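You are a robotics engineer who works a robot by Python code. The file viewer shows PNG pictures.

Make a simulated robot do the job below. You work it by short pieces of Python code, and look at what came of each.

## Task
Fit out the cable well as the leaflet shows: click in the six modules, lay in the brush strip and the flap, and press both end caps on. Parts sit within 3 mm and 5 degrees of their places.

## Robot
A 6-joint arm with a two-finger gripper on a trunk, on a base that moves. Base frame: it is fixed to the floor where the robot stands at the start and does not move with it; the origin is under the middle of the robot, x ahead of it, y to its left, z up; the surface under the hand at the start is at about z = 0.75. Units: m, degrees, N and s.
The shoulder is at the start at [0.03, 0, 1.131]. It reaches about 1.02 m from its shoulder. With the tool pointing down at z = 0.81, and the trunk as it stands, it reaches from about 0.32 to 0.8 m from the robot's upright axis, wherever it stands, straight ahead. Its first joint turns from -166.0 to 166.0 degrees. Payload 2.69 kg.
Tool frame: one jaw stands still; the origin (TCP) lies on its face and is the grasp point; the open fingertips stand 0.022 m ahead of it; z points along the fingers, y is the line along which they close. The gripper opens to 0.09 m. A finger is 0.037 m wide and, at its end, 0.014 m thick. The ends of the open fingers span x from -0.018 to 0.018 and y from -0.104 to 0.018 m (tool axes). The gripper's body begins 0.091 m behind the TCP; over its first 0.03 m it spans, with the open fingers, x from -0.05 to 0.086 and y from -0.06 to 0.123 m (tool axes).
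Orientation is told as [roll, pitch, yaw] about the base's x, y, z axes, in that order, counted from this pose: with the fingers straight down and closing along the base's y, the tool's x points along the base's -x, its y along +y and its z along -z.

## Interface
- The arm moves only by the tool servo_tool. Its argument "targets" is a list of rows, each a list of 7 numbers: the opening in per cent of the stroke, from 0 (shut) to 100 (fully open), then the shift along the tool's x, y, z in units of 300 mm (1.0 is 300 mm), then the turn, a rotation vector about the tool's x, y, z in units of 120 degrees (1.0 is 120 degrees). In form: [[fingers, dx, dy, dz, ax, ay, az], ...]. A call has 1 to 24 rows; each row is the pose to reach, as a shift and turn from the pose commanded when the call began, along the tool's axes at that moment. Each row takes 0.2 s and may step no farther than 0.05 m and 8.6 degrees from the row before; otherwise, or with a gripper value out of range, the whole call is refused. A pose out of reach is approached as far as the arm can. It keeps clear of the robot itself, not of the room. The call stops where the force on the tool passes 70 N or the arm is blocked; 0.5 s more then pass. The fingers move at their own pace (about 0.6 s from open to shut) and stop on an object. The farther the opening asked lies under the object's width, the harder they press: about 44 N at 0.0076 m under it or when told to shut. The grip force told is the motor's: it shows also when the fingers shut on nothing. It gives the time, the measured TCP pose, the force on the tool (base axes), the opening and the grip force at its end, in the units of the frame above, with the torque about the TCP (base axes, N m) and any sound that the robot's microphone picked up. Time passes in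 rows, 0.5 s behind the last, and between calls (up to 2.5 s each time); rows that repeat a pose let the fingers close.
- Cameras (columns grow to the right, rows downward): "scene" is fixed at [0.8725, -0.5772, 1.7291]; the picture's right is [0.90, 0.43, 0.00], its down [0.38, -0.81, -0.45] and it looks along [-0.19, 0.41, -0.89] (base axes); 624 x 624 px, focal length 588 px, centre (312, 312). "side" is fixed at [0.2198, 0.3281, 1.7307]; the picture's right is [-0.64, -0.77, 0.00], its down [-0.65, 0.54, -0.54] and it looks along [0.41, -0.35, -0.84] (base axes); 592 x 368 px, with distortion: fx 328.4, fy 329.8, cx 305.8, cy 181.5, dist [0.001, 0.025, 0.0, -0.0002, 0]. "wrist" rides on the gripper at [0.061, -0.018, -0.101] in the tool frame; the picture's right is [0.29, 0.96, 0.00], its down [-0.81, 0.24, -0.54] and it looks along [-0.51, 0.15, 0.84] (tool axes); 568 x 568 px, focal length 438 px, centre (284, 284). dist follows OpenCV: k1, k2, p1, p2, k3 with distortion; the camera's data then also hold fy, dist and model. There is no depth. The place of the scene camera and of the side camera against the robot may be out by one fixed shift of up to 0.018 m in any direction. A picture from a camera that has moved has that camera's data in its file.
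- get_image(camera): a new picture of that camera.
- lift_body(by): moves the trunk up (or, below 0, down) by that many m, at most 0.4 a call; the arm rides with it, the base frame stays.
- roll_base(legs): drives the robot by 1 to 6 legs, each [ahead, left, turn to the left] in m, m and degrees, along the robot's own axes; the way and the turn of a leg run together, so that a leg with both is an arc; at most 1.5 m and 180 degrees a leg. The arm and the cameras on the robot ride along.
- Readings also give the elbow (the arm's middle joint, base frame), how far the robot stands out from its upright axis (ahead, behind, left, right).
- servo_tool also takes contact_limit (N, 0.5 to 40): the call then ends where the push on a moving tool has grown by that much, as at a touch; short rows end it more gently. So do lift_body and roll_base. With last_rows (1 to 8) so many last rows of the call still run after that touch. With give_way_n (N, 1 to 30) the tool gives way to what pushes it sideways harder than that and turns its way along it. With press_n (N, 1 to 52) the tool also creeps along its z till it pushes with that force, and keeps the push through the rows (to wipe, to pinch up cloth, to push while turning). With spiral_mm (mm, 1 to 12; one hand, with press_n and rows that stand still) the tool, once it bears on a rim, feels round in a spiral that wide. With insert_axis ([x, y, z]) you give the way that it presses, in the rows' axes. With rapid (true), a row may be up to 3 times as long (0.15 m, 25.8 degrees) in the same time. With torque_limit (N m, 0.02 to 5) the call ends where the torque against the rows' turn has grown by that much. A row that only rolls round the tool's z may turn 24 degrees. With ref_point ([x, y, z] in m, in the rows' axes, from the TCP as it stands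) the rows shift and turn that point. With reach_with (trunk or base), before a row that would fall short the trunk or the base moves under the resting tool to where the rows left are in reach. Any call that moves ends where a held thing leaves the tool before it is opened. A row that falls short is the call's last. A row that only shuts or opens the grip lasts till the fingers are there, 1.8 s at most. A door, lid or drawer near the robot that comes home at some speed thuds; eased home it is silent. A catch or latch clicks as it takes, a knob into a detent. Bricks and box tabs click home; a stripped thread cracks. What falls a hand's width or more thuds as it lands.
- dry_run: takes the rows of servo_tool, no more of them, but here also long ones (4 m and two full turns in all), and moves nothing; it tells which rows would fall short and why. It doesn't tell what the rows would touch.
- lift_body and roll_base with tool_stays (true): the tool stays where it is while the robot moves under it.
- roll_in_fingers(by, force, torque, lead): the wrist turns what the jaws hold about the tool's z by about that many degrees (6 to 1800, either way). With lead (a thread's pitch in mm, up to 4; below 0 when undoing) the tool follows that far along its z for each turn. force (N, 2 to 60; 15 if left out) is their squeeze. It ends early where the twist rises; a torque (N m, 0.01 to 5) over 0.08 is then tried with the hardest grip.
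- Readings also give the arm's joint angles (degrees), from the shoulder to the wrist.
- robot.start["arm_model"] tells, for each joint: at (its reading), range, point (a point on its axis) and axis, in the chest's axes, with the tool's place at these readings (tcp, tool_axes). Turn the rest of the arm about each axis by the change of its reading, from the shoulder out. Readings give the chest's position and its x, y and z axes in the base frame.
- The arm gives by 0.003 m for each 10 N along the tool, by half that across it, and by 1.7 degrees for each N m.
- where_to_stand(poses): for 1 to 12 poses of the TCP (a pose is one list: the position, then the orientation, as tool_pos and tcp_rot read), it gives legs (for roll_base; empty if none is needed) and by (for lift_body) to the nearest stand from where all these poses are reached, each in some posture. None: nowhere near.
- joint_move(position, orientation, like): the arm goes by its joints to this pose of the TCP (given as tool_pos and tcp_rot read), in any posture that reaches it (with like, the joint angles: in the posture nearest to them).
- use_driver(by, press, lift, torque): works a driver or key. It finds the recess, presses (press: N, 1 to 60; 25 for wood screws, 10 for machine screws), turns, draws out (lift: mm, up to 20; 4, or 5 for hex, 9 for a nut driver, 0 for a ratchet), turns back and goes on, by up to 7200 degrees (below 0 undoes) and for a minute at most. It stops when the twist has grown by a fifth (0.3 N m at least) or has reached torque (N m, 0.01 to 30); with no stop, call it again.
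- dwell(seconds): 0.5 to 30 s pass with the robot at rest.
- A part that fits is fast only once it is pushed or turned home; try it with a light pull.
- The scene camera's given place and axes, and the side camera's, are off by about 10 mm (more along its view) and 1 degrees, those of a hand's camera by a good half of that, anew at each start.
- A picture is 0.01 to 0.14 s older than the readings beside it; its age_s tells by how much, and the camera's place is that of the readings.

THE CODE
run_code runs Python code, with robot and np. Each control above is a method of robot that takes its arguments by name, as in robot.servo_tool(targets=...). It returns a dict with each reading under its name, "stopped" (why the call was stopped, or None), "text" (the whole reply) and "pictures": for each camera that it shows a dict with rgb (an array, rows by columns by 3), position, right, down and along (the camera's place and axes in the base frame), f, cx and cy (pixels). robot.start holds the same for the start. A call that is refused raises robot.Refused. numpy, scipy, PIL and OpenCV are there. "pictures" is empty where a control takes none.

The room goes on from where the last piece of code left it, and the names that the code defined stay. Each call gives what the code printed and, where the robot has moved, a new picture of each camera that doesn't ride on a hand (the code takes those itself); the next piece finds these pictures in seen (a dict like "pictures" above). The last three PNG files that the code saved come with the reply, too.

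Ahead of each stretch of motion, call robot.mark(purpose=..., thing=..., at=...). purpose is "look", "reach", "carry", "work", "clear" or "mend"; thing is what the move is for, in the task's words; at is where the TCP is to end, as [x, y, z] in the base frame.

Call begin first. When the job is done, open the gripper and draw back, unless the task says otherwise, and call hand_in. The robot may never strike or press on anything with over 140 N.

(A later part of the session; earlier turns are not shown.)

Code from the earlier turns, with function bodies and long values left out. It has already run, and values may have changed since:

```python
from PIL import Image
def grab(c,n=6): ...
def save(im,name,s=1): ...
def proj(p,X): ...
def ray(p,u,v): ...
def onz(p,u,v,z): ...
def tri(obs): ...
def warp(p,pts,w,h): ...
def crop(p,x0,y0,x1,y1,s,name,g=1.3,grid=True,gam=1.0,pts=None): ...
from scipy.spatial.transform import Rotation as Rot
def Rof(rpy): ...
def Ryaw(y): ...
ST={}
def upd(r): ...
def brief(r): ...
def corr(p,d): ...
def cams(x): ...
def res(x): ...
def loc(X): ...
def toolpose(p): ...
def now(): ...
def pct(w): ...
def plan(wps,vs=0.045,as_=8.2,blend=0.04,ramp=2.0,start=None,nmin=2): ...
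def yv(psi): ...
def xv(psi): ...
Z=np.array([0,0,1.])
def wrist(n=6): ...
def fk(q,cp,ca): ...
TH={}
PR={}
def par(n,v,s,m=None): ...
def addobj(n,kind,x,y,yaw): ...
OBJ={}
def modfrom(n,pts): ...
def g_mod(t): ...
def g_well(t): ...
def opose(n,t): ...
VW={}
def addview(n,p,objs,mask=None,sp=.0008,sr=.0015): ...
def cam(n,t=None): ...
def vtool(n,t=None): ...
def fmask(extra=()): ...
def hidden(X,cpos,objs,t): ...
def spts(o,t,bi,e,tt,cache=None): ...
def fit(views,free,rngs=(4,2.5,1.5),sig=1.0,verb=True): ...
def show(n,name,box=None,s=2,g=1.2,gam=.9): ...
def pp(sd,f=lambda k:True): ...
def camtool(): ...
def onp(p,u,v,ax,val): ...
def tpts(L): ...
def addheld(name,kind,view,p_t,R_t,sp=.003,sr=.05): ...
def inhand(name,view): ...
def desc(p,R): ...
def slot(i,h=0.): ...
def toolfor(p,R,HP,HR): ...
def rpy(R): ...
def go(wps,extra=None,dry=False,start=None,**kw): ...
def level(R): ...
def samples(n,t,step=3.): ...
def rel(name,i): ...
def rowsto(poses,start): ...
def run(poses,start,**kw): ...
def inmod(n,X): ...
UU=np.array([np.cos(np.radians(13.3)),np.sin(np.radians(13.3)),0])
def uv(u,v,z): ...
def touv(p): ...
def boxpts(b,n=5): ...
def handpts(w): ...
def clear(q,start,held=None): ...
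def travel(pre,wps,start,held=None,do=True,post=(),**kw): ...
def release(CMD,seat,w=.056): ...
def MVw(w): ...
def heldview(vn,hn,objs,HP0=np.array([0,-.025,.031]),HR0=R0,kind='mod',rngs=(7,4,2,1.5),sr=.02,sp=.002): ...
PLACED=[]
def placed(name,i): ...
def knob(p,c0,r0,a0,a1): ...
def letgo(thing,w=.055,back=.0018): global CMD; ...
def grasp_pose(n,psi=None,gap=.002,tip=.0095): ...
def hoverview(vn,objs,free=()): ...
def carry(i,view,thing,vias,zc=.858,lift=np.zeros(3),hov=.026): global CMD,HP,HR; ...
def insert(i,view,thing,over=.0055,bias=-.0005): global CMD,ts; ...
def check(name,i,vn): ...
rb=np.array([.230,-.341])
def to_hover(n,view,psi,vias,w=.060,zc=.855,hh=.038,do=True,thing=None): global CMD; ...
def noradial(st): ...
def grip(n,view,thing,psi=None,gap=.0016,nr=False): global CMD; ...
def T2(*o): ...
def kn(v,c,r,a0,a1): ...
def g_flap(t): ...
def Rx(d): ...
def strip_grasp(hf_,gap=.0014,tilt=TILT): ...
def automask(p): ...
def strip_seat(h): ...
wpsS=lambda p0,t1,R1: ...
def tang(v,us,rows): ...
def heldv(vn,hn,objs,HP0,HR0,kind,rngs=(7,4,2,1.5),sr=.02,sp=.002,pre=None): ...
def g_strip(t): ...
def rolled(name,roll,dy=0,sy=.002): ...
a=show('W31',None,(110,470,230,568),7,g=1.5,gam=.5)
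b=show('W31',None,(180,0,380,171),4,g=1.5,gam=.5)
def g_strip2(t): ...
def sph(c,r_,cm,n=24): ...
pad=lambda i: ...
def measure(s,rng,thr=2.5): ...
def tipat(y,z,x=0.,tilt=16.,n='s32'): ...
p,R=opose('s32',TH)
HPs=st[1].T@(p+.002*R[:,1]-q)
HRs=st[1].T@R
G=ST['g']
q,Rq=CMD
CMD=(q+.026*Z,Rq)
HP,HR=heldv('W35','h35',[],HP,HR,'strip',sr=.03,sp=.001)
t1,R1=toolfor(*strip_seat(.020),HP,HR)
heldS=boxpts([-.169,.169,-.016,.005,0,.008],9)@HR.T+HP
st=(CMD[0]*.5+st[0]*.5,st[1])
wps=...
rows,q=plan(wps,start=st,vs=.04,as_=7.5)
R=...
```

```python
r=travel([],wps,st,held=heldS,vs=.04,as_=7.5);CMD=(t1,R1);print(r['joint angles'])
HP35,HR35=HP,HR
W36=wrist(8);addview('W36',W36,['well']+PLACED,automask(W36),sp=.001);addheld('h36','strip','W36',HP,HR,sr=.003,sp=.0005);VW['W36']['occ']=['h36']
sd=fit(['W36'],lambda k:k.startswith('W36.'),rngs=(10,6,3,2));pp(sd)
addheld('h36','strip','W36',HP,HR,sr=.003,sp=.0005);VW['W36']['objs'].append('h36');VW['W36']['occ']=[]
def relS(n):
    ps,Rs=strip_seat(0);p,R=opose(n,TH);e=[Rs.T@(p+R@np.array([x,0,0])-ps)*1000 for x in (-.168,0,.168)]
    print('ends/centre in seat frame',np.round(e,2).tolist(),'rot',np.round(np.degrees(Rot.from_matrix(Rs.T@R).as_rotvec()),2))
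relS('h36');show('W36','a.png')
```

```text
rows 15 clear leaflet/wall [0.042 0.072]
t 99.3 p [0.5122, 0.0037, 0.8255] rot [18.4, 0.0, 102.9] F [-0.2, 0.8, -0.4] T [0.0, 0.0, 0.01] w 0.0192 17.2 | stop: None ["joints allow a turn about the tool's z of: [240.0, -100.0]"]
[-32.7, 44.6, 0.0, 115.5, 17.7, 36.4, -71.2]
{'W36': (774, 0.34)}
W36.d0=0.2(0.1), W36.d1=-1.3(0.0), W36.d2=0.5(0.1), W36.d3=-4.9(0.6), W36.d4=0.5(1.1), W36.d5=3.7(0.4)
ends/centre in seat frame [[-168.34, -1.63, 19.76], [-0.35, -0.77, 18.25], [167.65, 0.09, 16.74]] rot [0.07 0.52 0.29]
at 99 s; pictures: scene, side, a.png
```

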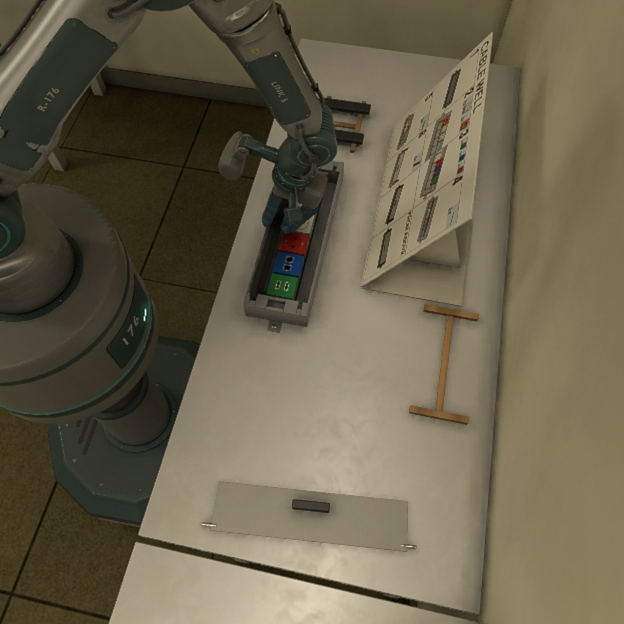

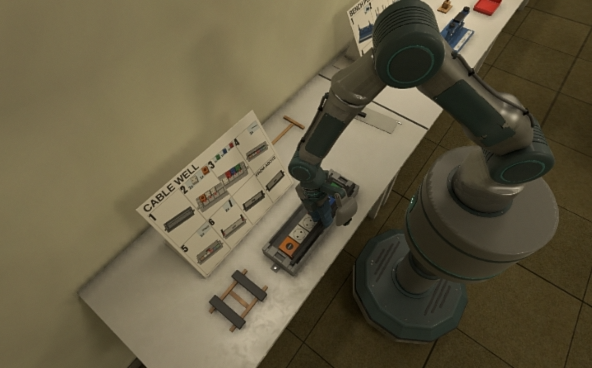

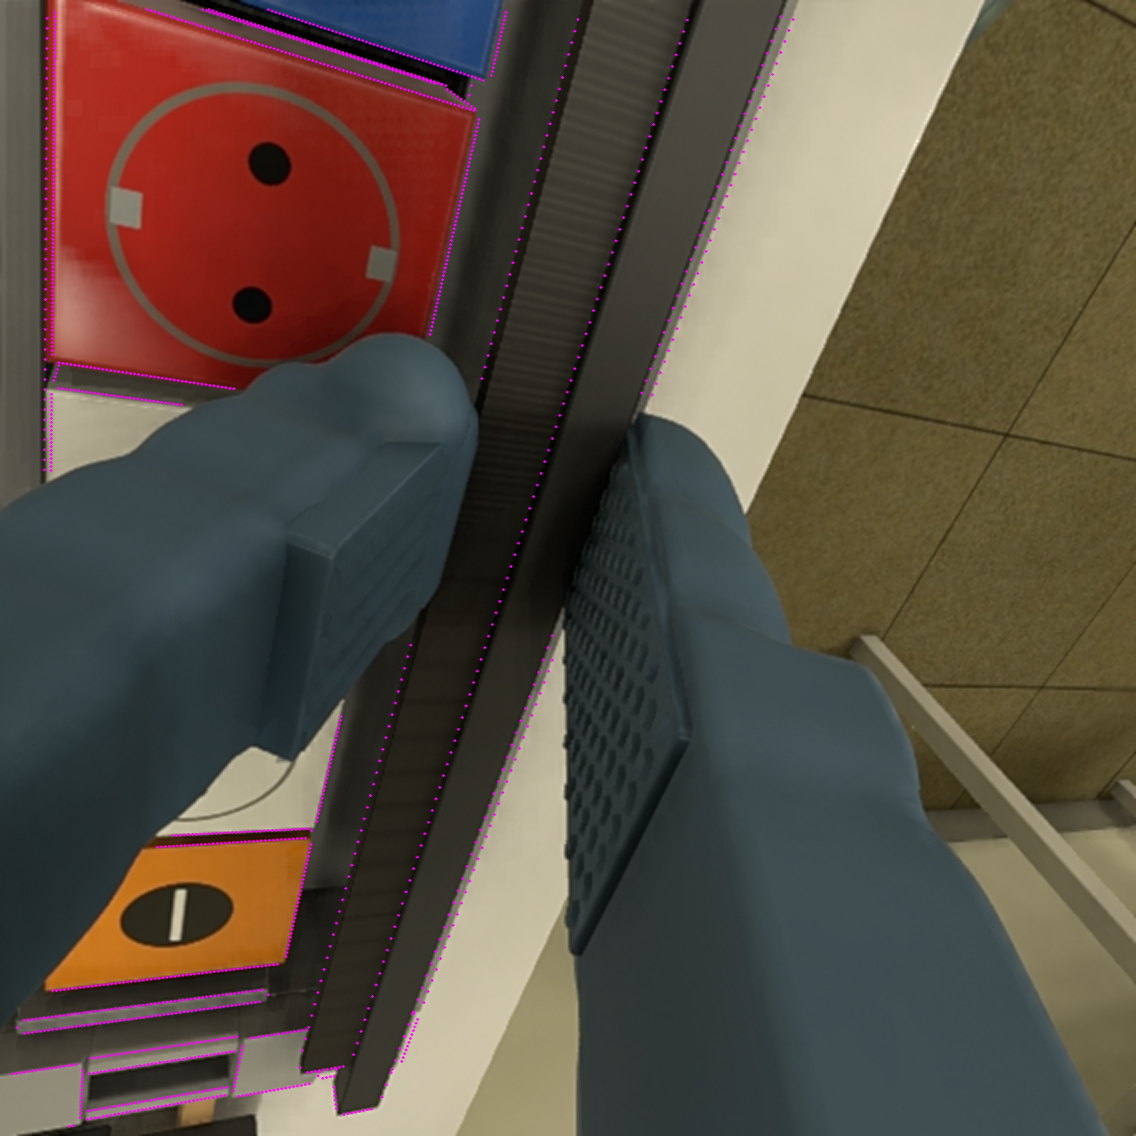

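```python
S36=grab('scene',12);D36=grab('side',12)
m=np.ones((624,624),np.uint8);m[232:345,225:335]=0;addview('S36',S36,['well','h36']+PLACED,m);VW['S36']['thr']=7
VW['W36']['objs']=['well']+PLACED;VW['W36']['occ']=['h36']
V2=[v for v in VW if v not in ('W30','W31','S31','S36','W34','W35')]
sd=fit(V2,lambda k:not k.startswith(('h36','h35','h34','s30','s31','h30','W30','W31','W34','W35')),rngs=(2.5,1.5))
pp(sd,lambda k:k.startswith(('W36','Wc','zt','well','nb','nh','n0','n1','bh','H','sL','strip','s32','p')) and not k.startswith(('porange.',)))
show('W36','a.png',(0,400,284,568),6,g=1.5,gam=.6)
a=show('S36',None,(235,255,315,330),12,g=1.5,gam=.7);b=crop(D36,258,225,318,285,15,None,gam=.7,g=1.4)
Image.fromarray(np.hstack([a,b])).save('b.png')
```

```text
Traceback (most recent call last):
  File "code74", line 5, in <module>
    sd=fit(V2,lambda k:not k.startswith(('h36','h35','h34','s30','s31','h30','W30','W31','W34','W35')),rngs=(2.5,1.5))
  File "code13", line 137, in fit
    mu=np.array([PR[k][0] for k in free]);sg=np.array([PR[k][1] for k in free])
                 ~~^^^
KeyError: 'sold.x'
at 99 s; pictures: none, as the robot has not moved
```

```python
for k in [k for k in TH if k not in PR]: del TH[k]
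sd=fit(V2,lambda k:not k.startswith(('h36','h35','h34','s30','s31','h30','W30','W31','W34','W35')),rngs=(2.5,1.5))
pp(sd,lambda k:k.startswith(('W36','Wc','zt','well','nb','nh','n0','n1','bh','H','sL','strip','s32','p')) and not k.startswith(('porange.',)))
show('W36','a.png',(0,400,284,568),6,g=1.5,gam=.6)
a=show('S36',None,(235,255,315,330),12,g=1.5,gam=.7);b=crop(D36,258,225,318,285,15,None,gam=.7,g=1.4)
Image.fromarray(np.hstack([a,b])).save('b.png')
```

```text
{'W0': (1393, 0.21), 'W1': (959, 0.14), 'W2': (1132, 0.12), 'S0': (1093, 0.16), 'D1': (511, 0.27), 'W3': (464, 0.13), 'W4': (834, 0.12), 'W5': (911, 0.1), 'W6': (384, 0.23), 'W7': (434, 0.19), 'W8': (892, 0.12), 'W9': (1040, 0.11), 'W10': (997, 0.1), 'W11': (557, 0.11), 'W12': (480, 0.1), 'W13': (492, 0.14), 'W14': (1100, 0.12), 'W15': (928, 0.1), 'W16': (497, 0.1), 'W17': (426, 0.09), 'W18': (1045, 0.11), 'W19': (836, 0.1), 'W20': (228, 0.1), 'W21': (287, 0.08), 'W22': (962, 0.13), 'W23': (788, 0.1), 'W24': (550, 0.16), 'W25': (537, 0.12), 'W26': (1321, 0.17), 'W27': (1137, 0.14), 'W28': (126, 0.06), 'W29': (122, 0.05), 'W32': (102, 0.07), 'S32': (56, 0.07), 'W33': (105, 0.08), 'W36': (735, 0.28)}
Wc0=-5.6(0.2), Wc1=-0.3(0.9), Wc2=3.2(1.4), Wc3=20.1(0.4), Wc4=14.4(0.6), Wc5=0.7(0.7), zt=750.7(1.6), well.x=554.6(0.2), well.y=14.2(0.2), well.a=12.84, H=44.2(0.1), Hw=44.3(0.1), pitch=49.0(0.0), n0=-49.6(0.1), n1=-37.0(0.1), pk=16.5(0.0), nb=169.1(0.1), nh=33.9(0.2), bh=43.5(0.1), p0=161.1(0.1), p1=177.0(0.2), ph=34.0(5.0), pwhite1.x=538.2(0.2), pwhite1.y=86.2(0.2), pwhite1.z=6.4(0.1), pwhite1.a=102.65, pwhite1.rx=3.5(1.9), pwhite1.ry=-6.5(1.1), porange2.x=527.4(0.3), porange2.y=133.9(0.3), porange2.z=6.2(0.1), porange2.a=103.06, porange2.rx=1.0(2.3), porange2.ry=-6.3(1.3), pwhite2.x=549.1(0.2), pwhite2.y=38.3(0.2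), pwhite2.z=6.3(0.1), pwhite2.a=102.98, pwhite2.rx=-1.5(2.2), pwhite2.ry=-4.3(1.2), pred.x=559.9(0.2), pred.y=-9.5(0.2), pred.z=6.3(0.1), pred.a=103.00, pred.rx=4.2(2.4), pred.ry=-4.0(1.3), pblue.x=570.9(0.2), pblue.y=-57.2(0.2), pblue.z=6.5(0.1), pblue.a=102.87, pblue.rx=-2.4(3.6), pblue.ry=-4.0(1.9), pgreen.x=581.8(0.2), pgreen.y=-105.3(0.3), pgreen.z=6.6(0.3), pgreen.a=102.98, pgreen.rx=-0.3(7.1), pgreen.ry=3.2(4.3), sL=168.5(0.2), py=-31.0(3.0), pr=2.2(0.5), pL=167.0(3.0), pi=144.0(3.0), pz=1.0(2.0), strip.x=793.6(0.3), strip.y=-274.4(0.3), strip.a=12.80, s32.x=793.2(0.6), s32.y=-274.1(0.4), s32.z=-0.0(0.1), s32.a=12.88, s32.rx=0.0(1.0), s32.ry=0.0(0.3), W36.d0=0.9(0.5), W36.d1=-1.1(0.2), W36.d2=0.0(0.2), W36.d3=-2.8(0.8), W36.d4=0.5(1.2), W36.d5=3.6(0.6)
at 99 s; pictures: a.png, b.png
```

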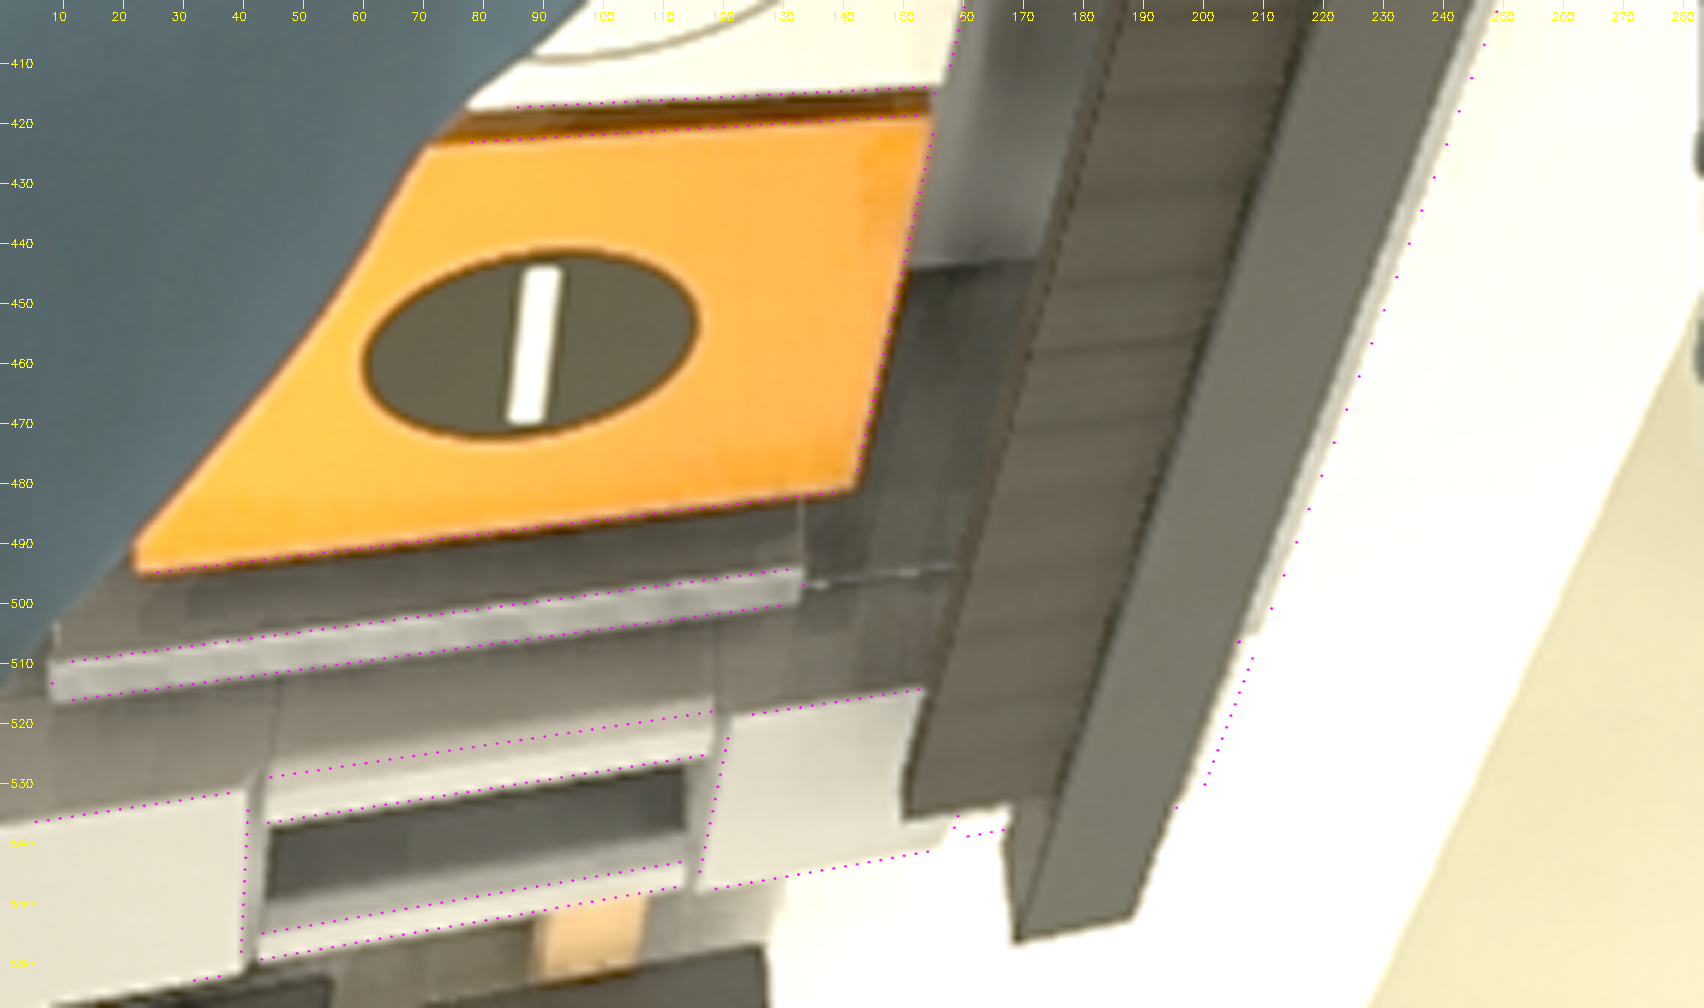

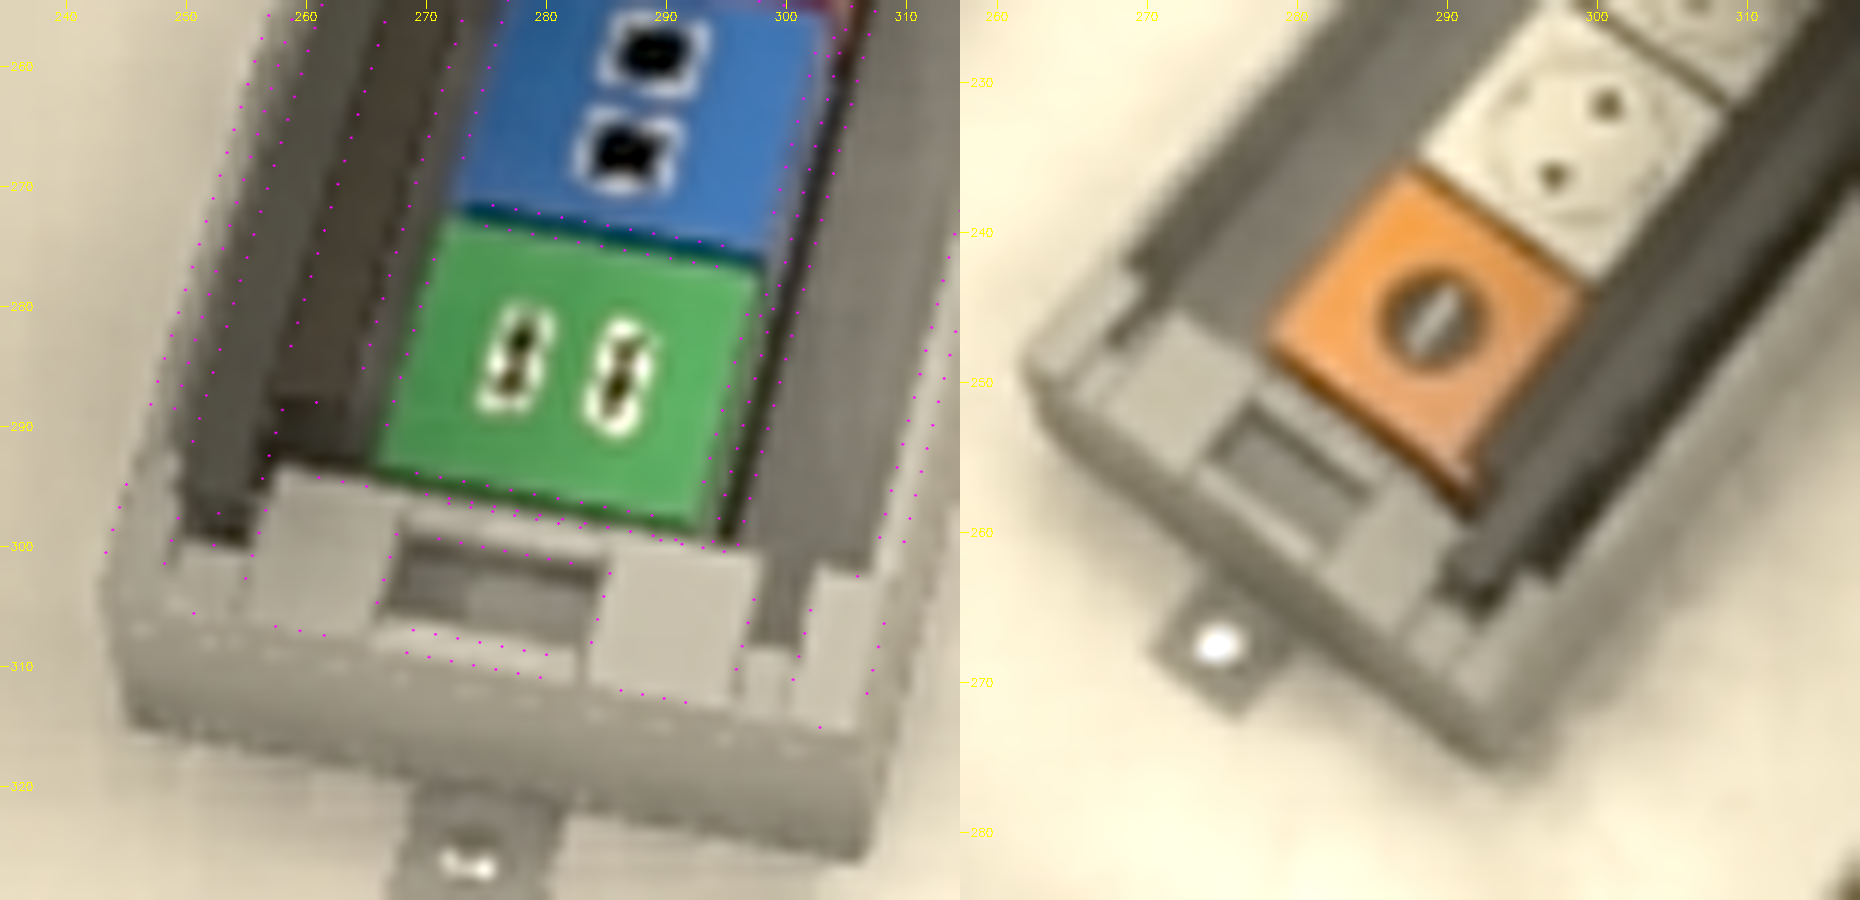

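```python
TIPP=np.array([0,0,.0215]);TIP=.0215
p,R=opose('s32',TH)
OBJ['s34']='strip';par('s34.x',p[0]+.002*R[0,1],.002);par('s34.y',p[1]+.002*R[1,1],.002);par('s34.z',.0001,.0002);par('s34.a',TH['s32.a'],.01);par('s34.rx',-.03,.02);par('s34.ry',0,.0005)
VW['W34']['objs']=['s34']
for i in range(6): TH[f'W34.d{i}']=0
PR['s34.x']=(TH['s34.x'],.0004)
sd=fit(['W34'],lambda k:k.startswith(('W34.','s34.')),rngs=(5,3,2));pp(sd)
HP,HR=inhand('s34','W34');print(desc(HP,HR))
addheld('h35','strip','W35',HP,HR,sr=.01,sp=.001);PR['h35.ry']=(TH['h35.ry'],.0007)
sd=fit(['W35'],lambda k:k.startswith('h35.'),rngs=(4,2));print('W35',desc(*inhand('h35','W35')))
addheld('h36','strip','W36',HP,HR,sr=.003,sp=.0005);relS('h36')
tp,tR=vtool('W36');ps,Rs=strip_seat(0);print('tip in seat frame',np.round(Rs.T@(tp+tR@TIPP-ps)*1000,1),rpy(tR))
VW['W36']['objs']=['h36'];a=show('W36',None,(130,490,230,568),8,g=1.5,gam=.6);VW['W36']['objs']=['well']+PLACED
b=show('S36',None,(240,275,280,314),16,g=1.7,gam=.6)
Image.fromarray(np.hstack([a,b])).save('a.png')
```

```text
{'W34': (101, 0.05)}
W34.d0=-0.0(0.7), W34.d1=0.2(0.7), W34.d2=0.3(0.4), W34.d3=0.1(1.5), W34.d4=-0.2(1.3), W34.d5=-0.0(1.5), s34.x=792.7(0.4), s34.y=-273.2(0.8), s34.z=0.1(0.2), s34.a=12.99, s34.rx=-33.4(13.4), s34.ry=0.0(0.5)
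(array([ 0.62, -6.76, 21.23]), array([-18.5 ,   0.13,  -0.03]))
{'W35': (111, 0.06)}
W35 (array([ 0.46, -6.76, 21.33]), array([-18.59,   0.14,  -0.02]))
ends/centre in seat frame [[-169.31, -1.6, 19.6], [-1.32, -0.85, 18.58], [166.68, -0.11, 17.56]] rot [-0.03  0.35  0.26]
tip in seat frame [-0.7  5.6 20.5] [ 18.48   0.21 103.1 ]
at 99 s; pictures: a.png
```

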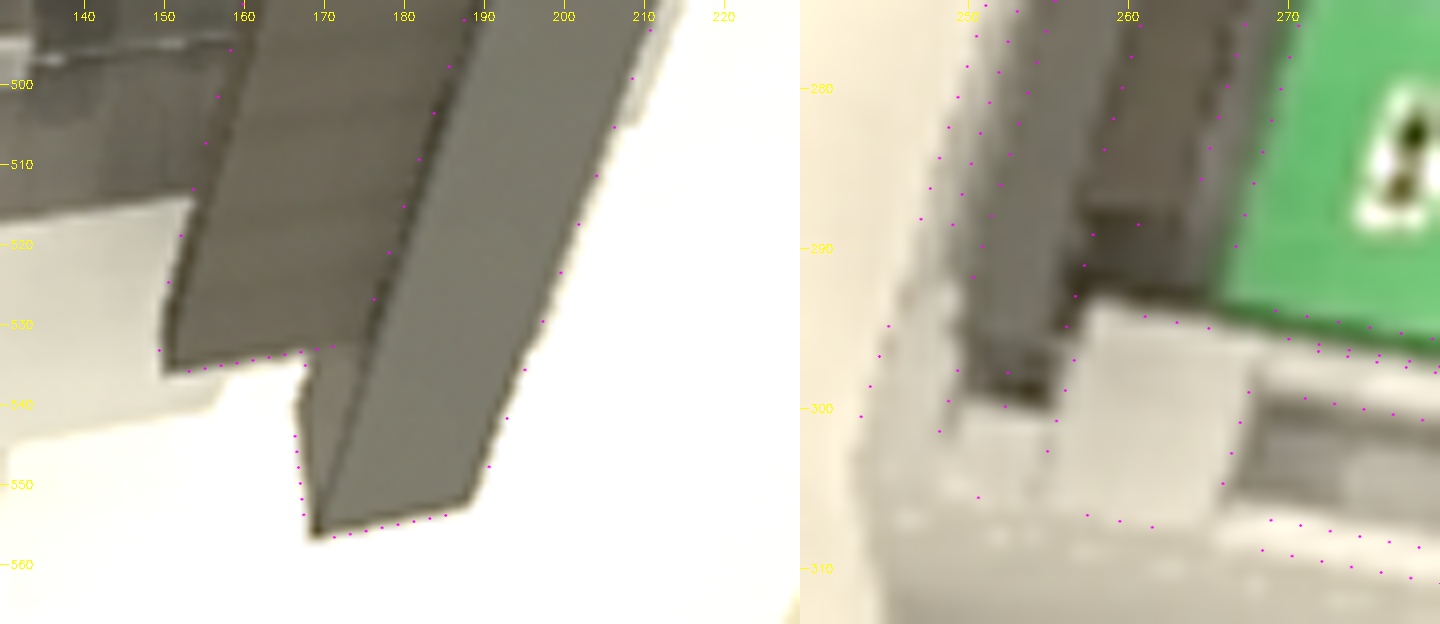

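```python
def Ry(d): return Rot.from_euler('y',d,degrees=True).as_matrix()
def sp_(x,h,pitch,y=0.):
    ps,Rs=strip_seat(0);return toolfor(ps+Rs@np.array([x,y,h]),Rs@Ry(pitch),HP,HR)
st=vtool('W36');G=ST['g']
poses=[(*sp_(-.0012,h,.55),G) for h in (.0155,.013,.0112,.0095)]
r=run(poses,st,contact_limit=3);CMD=poses[-1][:2]
def stripview(vn,hn):
    p=wrist(8);addview(vn,p,['well']+PLACED,automask(p),sp=.001);addheld(hn,'strip',vn,HP,HR,sr=.003,sp=.0005);VW[vn]['occ']=[hn]
    sd=fit([vn],lambda k:k.startswith(vn+'.'),rngs=(8,4,2,1.5));pp(sd)
    addheld(hn,'strip',vn,HP,HR,sr=.003,sp=.0005);relS(hn);VW[vn]['objs'].append(hn);VW[vn]['occ']=[]
    tp,tR=vtool(vn);ps,Rs=strip_seat(0);print('F,T seat frame',Rs.T@np.array(ST['r']['wrist_force']),Rs.T@np.array(ST['r']['torque']),rpy(tR))
    a=show(vn,None,(110,470,230,568),8,g=1.3,gam=.7)
    S=grab('scene',10);m=np.ones((624,624),np.uint8);m[232:345,225:335]=0;addview('S'+vn[1:],S,['well',hn]+PLACED,m);b=show('S'+vn[1:],None,(238,270,287,319),16,g=1.7,gam=.6)
    Image.fromarray(np.hstack([a,b])).save('b.png');show(vn,'a.png')
stripview('W37','h37')
```

```text
t 100.6 p [0.5109, 0.0048, 0.8174] rot [18.3, 0.5, 102.6] F [-0.8, -0.7, -0.2] T [0.02, -0.01, 0.1] w 0.0192 17.1 | stop: None ["joints allow a turn about the tool's z of: [240.0, -100.0]"]
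{'W37': (816, 0.18)}
W37.d0=0.4(0.0), W37.d1=-0.0(0.0), W37.d2=-0.3(0.1), W37.d3=-0.5(0.4), W37.d4=-0.2(1.0), W37.d5=-1.0(0.3)
ends/centre in seat frame [[-169.32, 0.94, 11.52], [-1.33, 0.13, 9.64], [166.66, -0.69, 7.77]] rot [-0.16  0.64 -0.28]
F,T seat frame [-0.5047  0.9356 -0.2   ] [-0.0142 -0.0173  0.1   ] [ 18.34   0.5  102.57]
at 101 s; pictures: scene, side, b.png, a.png
```

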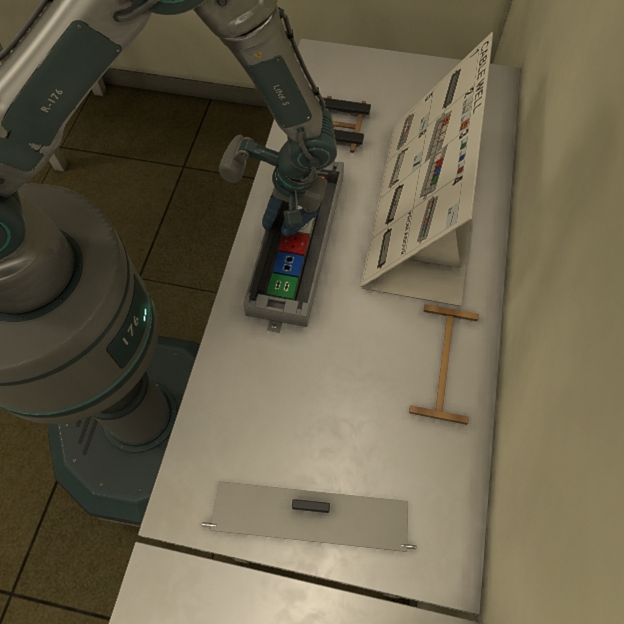

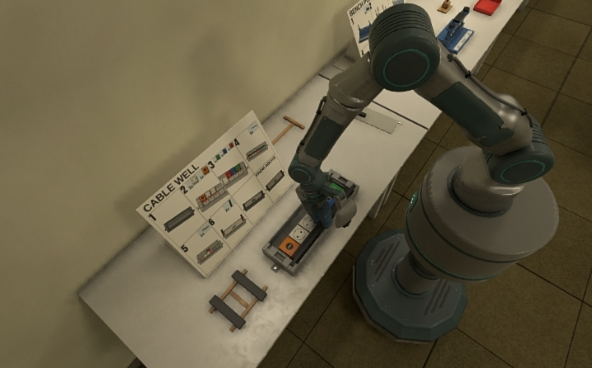

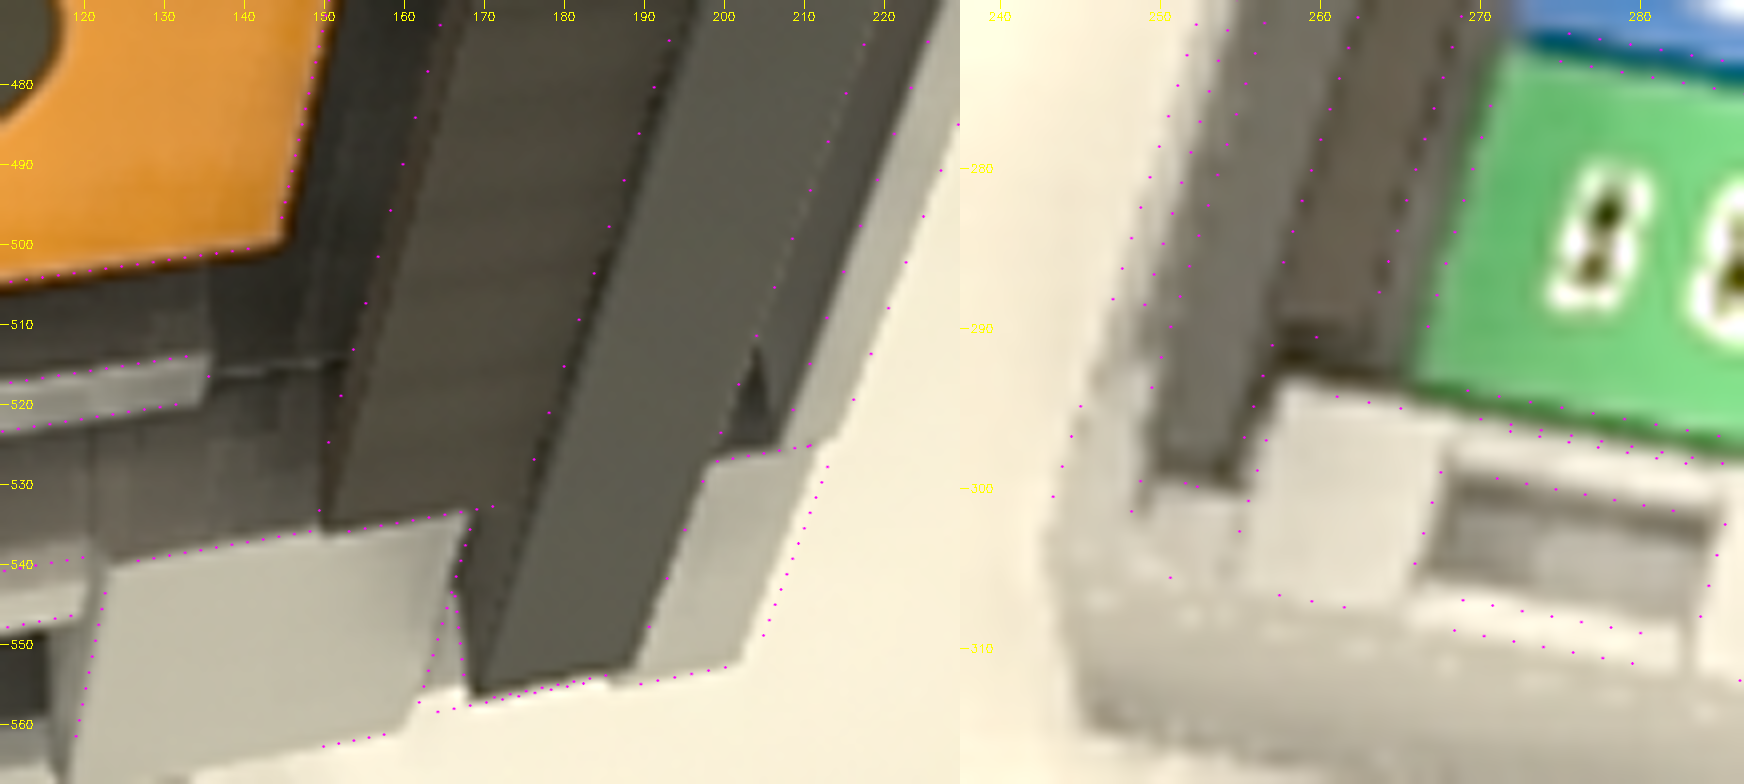

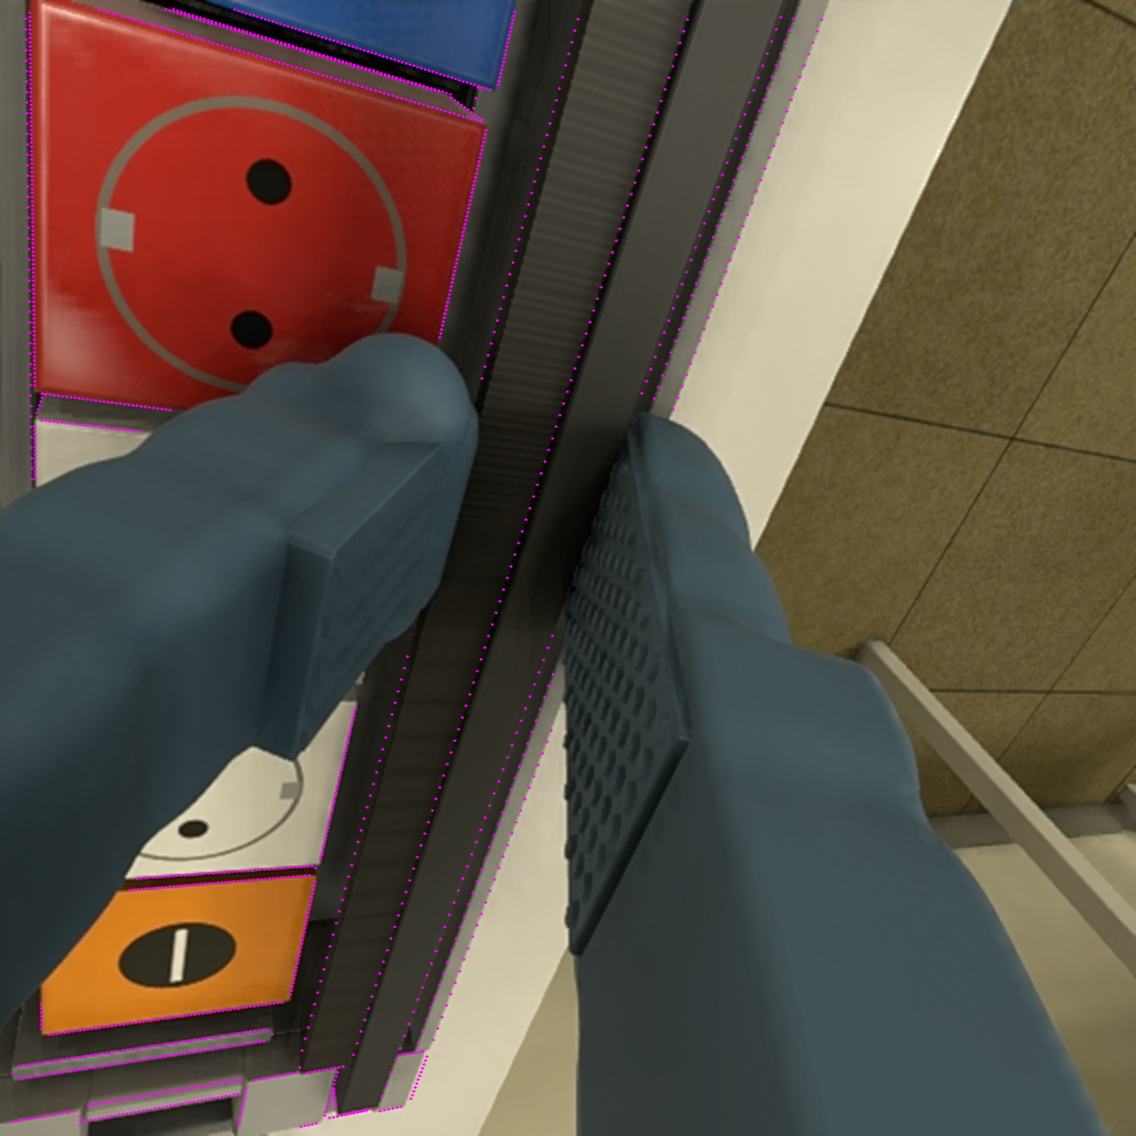

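```python
import inspect
def sp2(x,h,pitch,y=0.,yaw=0.):
    ps,Rs=strip_seat(0);return toolfor(ps+Rs@np.array([x,y,h]),Rs@Rot.from_euler('z',yaw,degrees=True).as_matrix()@Ry(pitch),HP,HR)
g=ST['g']
P1=sp2(.0004,.0095,.5,yaw=.12)
robot.mark(purpose='carry',thing='brush strip',at=P1[0].tolist())
r=run([(P1[0],P1[1],g)],CMD,contact_limit=4);CMD=P1
print(r['stopped'])
stripview('W38','h38')
```

```text
t 101.3 p [0.5114, 0.0048, 0.8184] rot [18.3, 0.6, 102.5] F [-1.0, -0.1, -1.2] T [-0.01, 0.02, 0.0] w 0.0192 17.5 | stop: None ["joints allow a turn about the tool's z of: [240.0, -100.0]"]
None
{'W38': (800, 0.21)}
W38.d0=0.3(0.1), W38.d1=-0.7(0.0), W38.d2=-0.2(0.1), W38.d3=0.9(0.5), W38.d4=-0.6(1.0), W38.d5=-0.3(0.4)
ends/centre in seat frame [[-168.13, 1.82, 12.03], [-0.15, 0.55, 9.86], [167.83, -0.72, 7.69]] rot [-0.19  0.74 -0.43]
F,T seat frame [ 0.1247  0.9972 -1.2   ] [0.0217 0.0053 0.    ] [ 18.3    0.6  102.41]
at 101 s; pictures: scene, side, b.png, a.png
```

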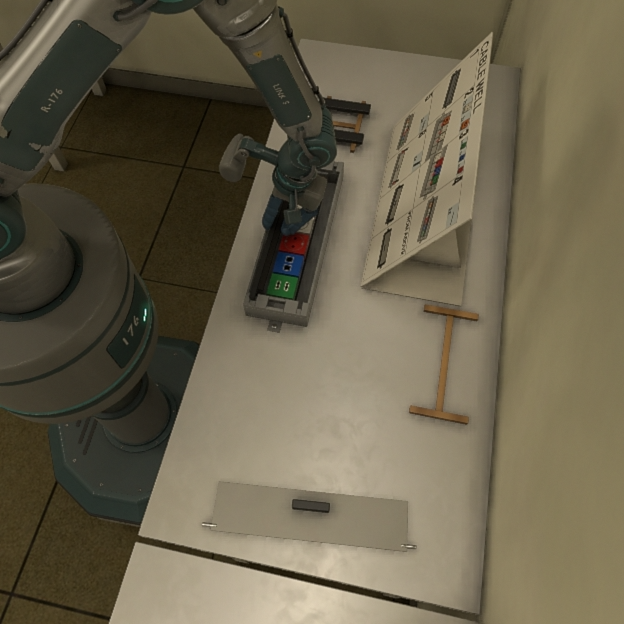

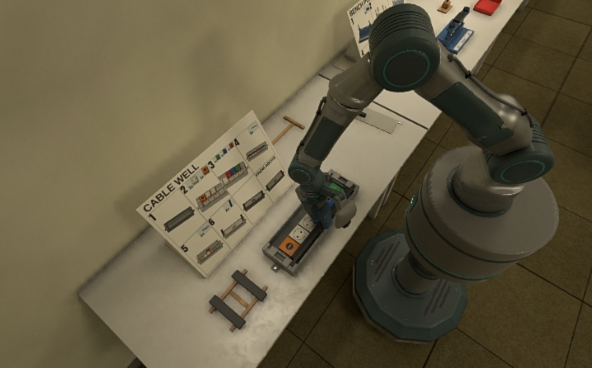

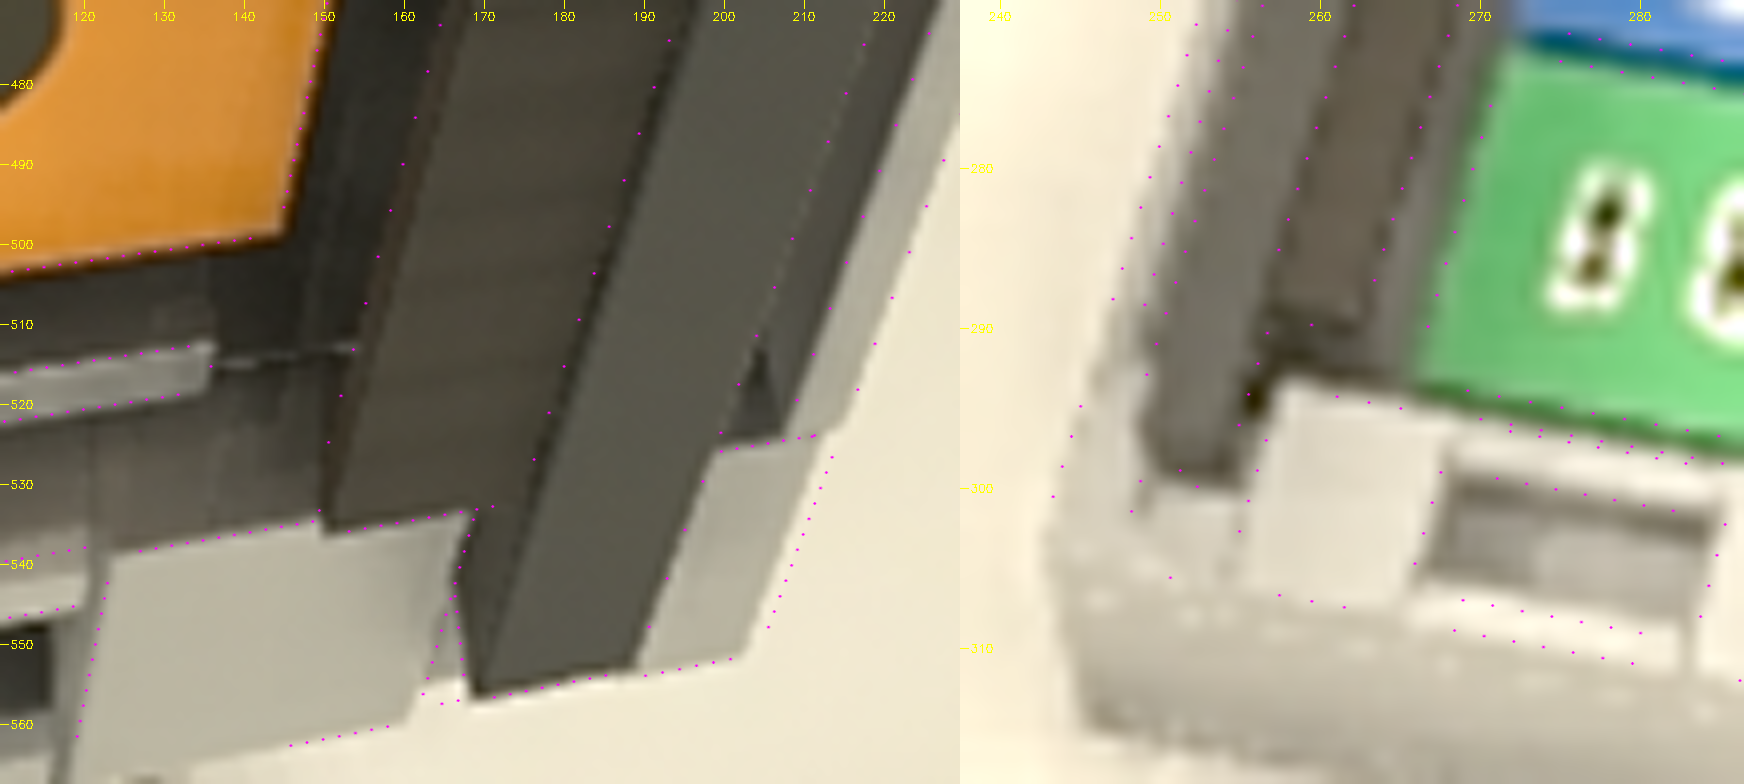

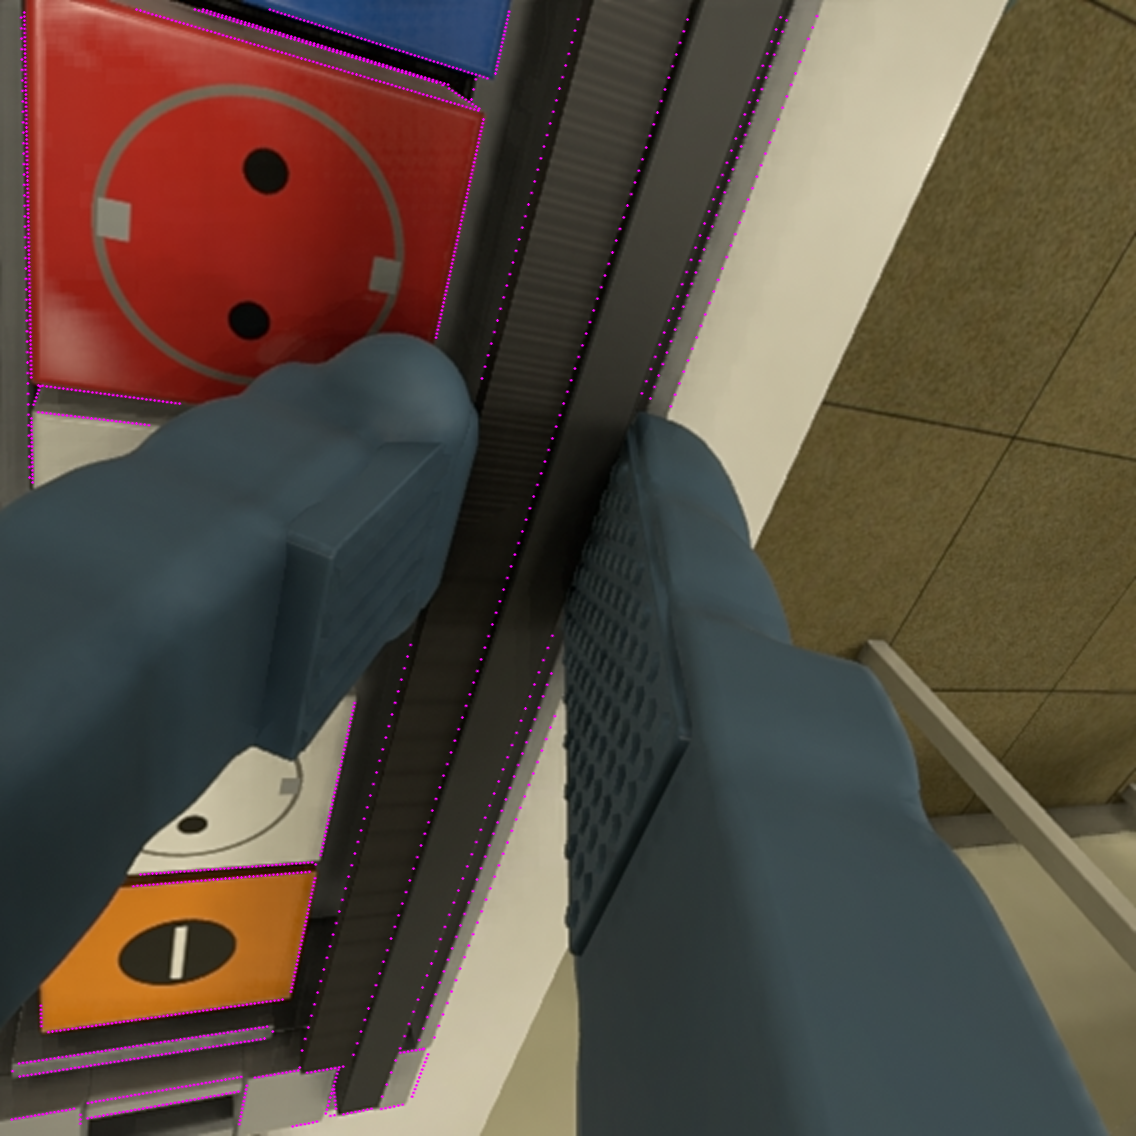

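```python
P1=sp2(.0005,.0093,.35,y=-.0004,yaw=.48)
r=run([(P1[0],P1[1],g)],CMD,contact_limit=4);CMD=P1
print(r['stopped'])
stripview('W39','h39')
```

```text
t 101.7 p [0.5118, 0.0038, 0.8176] rot [18.6, 0.1, 103.0] F [-0.5, -0.6, -1.0] T [-0.02, 0.05, 0.02] w 0.0192 17.7 | stop: None ["joints allow a turn about the tool's z of: [240.0, -100.0]"]
None
{'W39': (797, 0.17)}
W39.d0=-0.0(0.0), W39.d1=0.9(0.0), W39.d2=-1.0(0.1), W39.d3=0.6(0.4), W39.d4=-0.0(1.0), W39.d5=-0.2(0.3)
ends/centre in seat frame [[-168.06, -0.91, 10.39], [-0.06, -0.54, 9.39], [167.94, -0.16, 8.4]] rot [0.03 0.34 0.13]
F,T seat frame [-0.4739  0.6208 -1.    ] [0.0532 0.0084 0.02  ] [ 18.53   0.2  102.97]
at 102 s; pictures: scene, side, b.png, a.png
```

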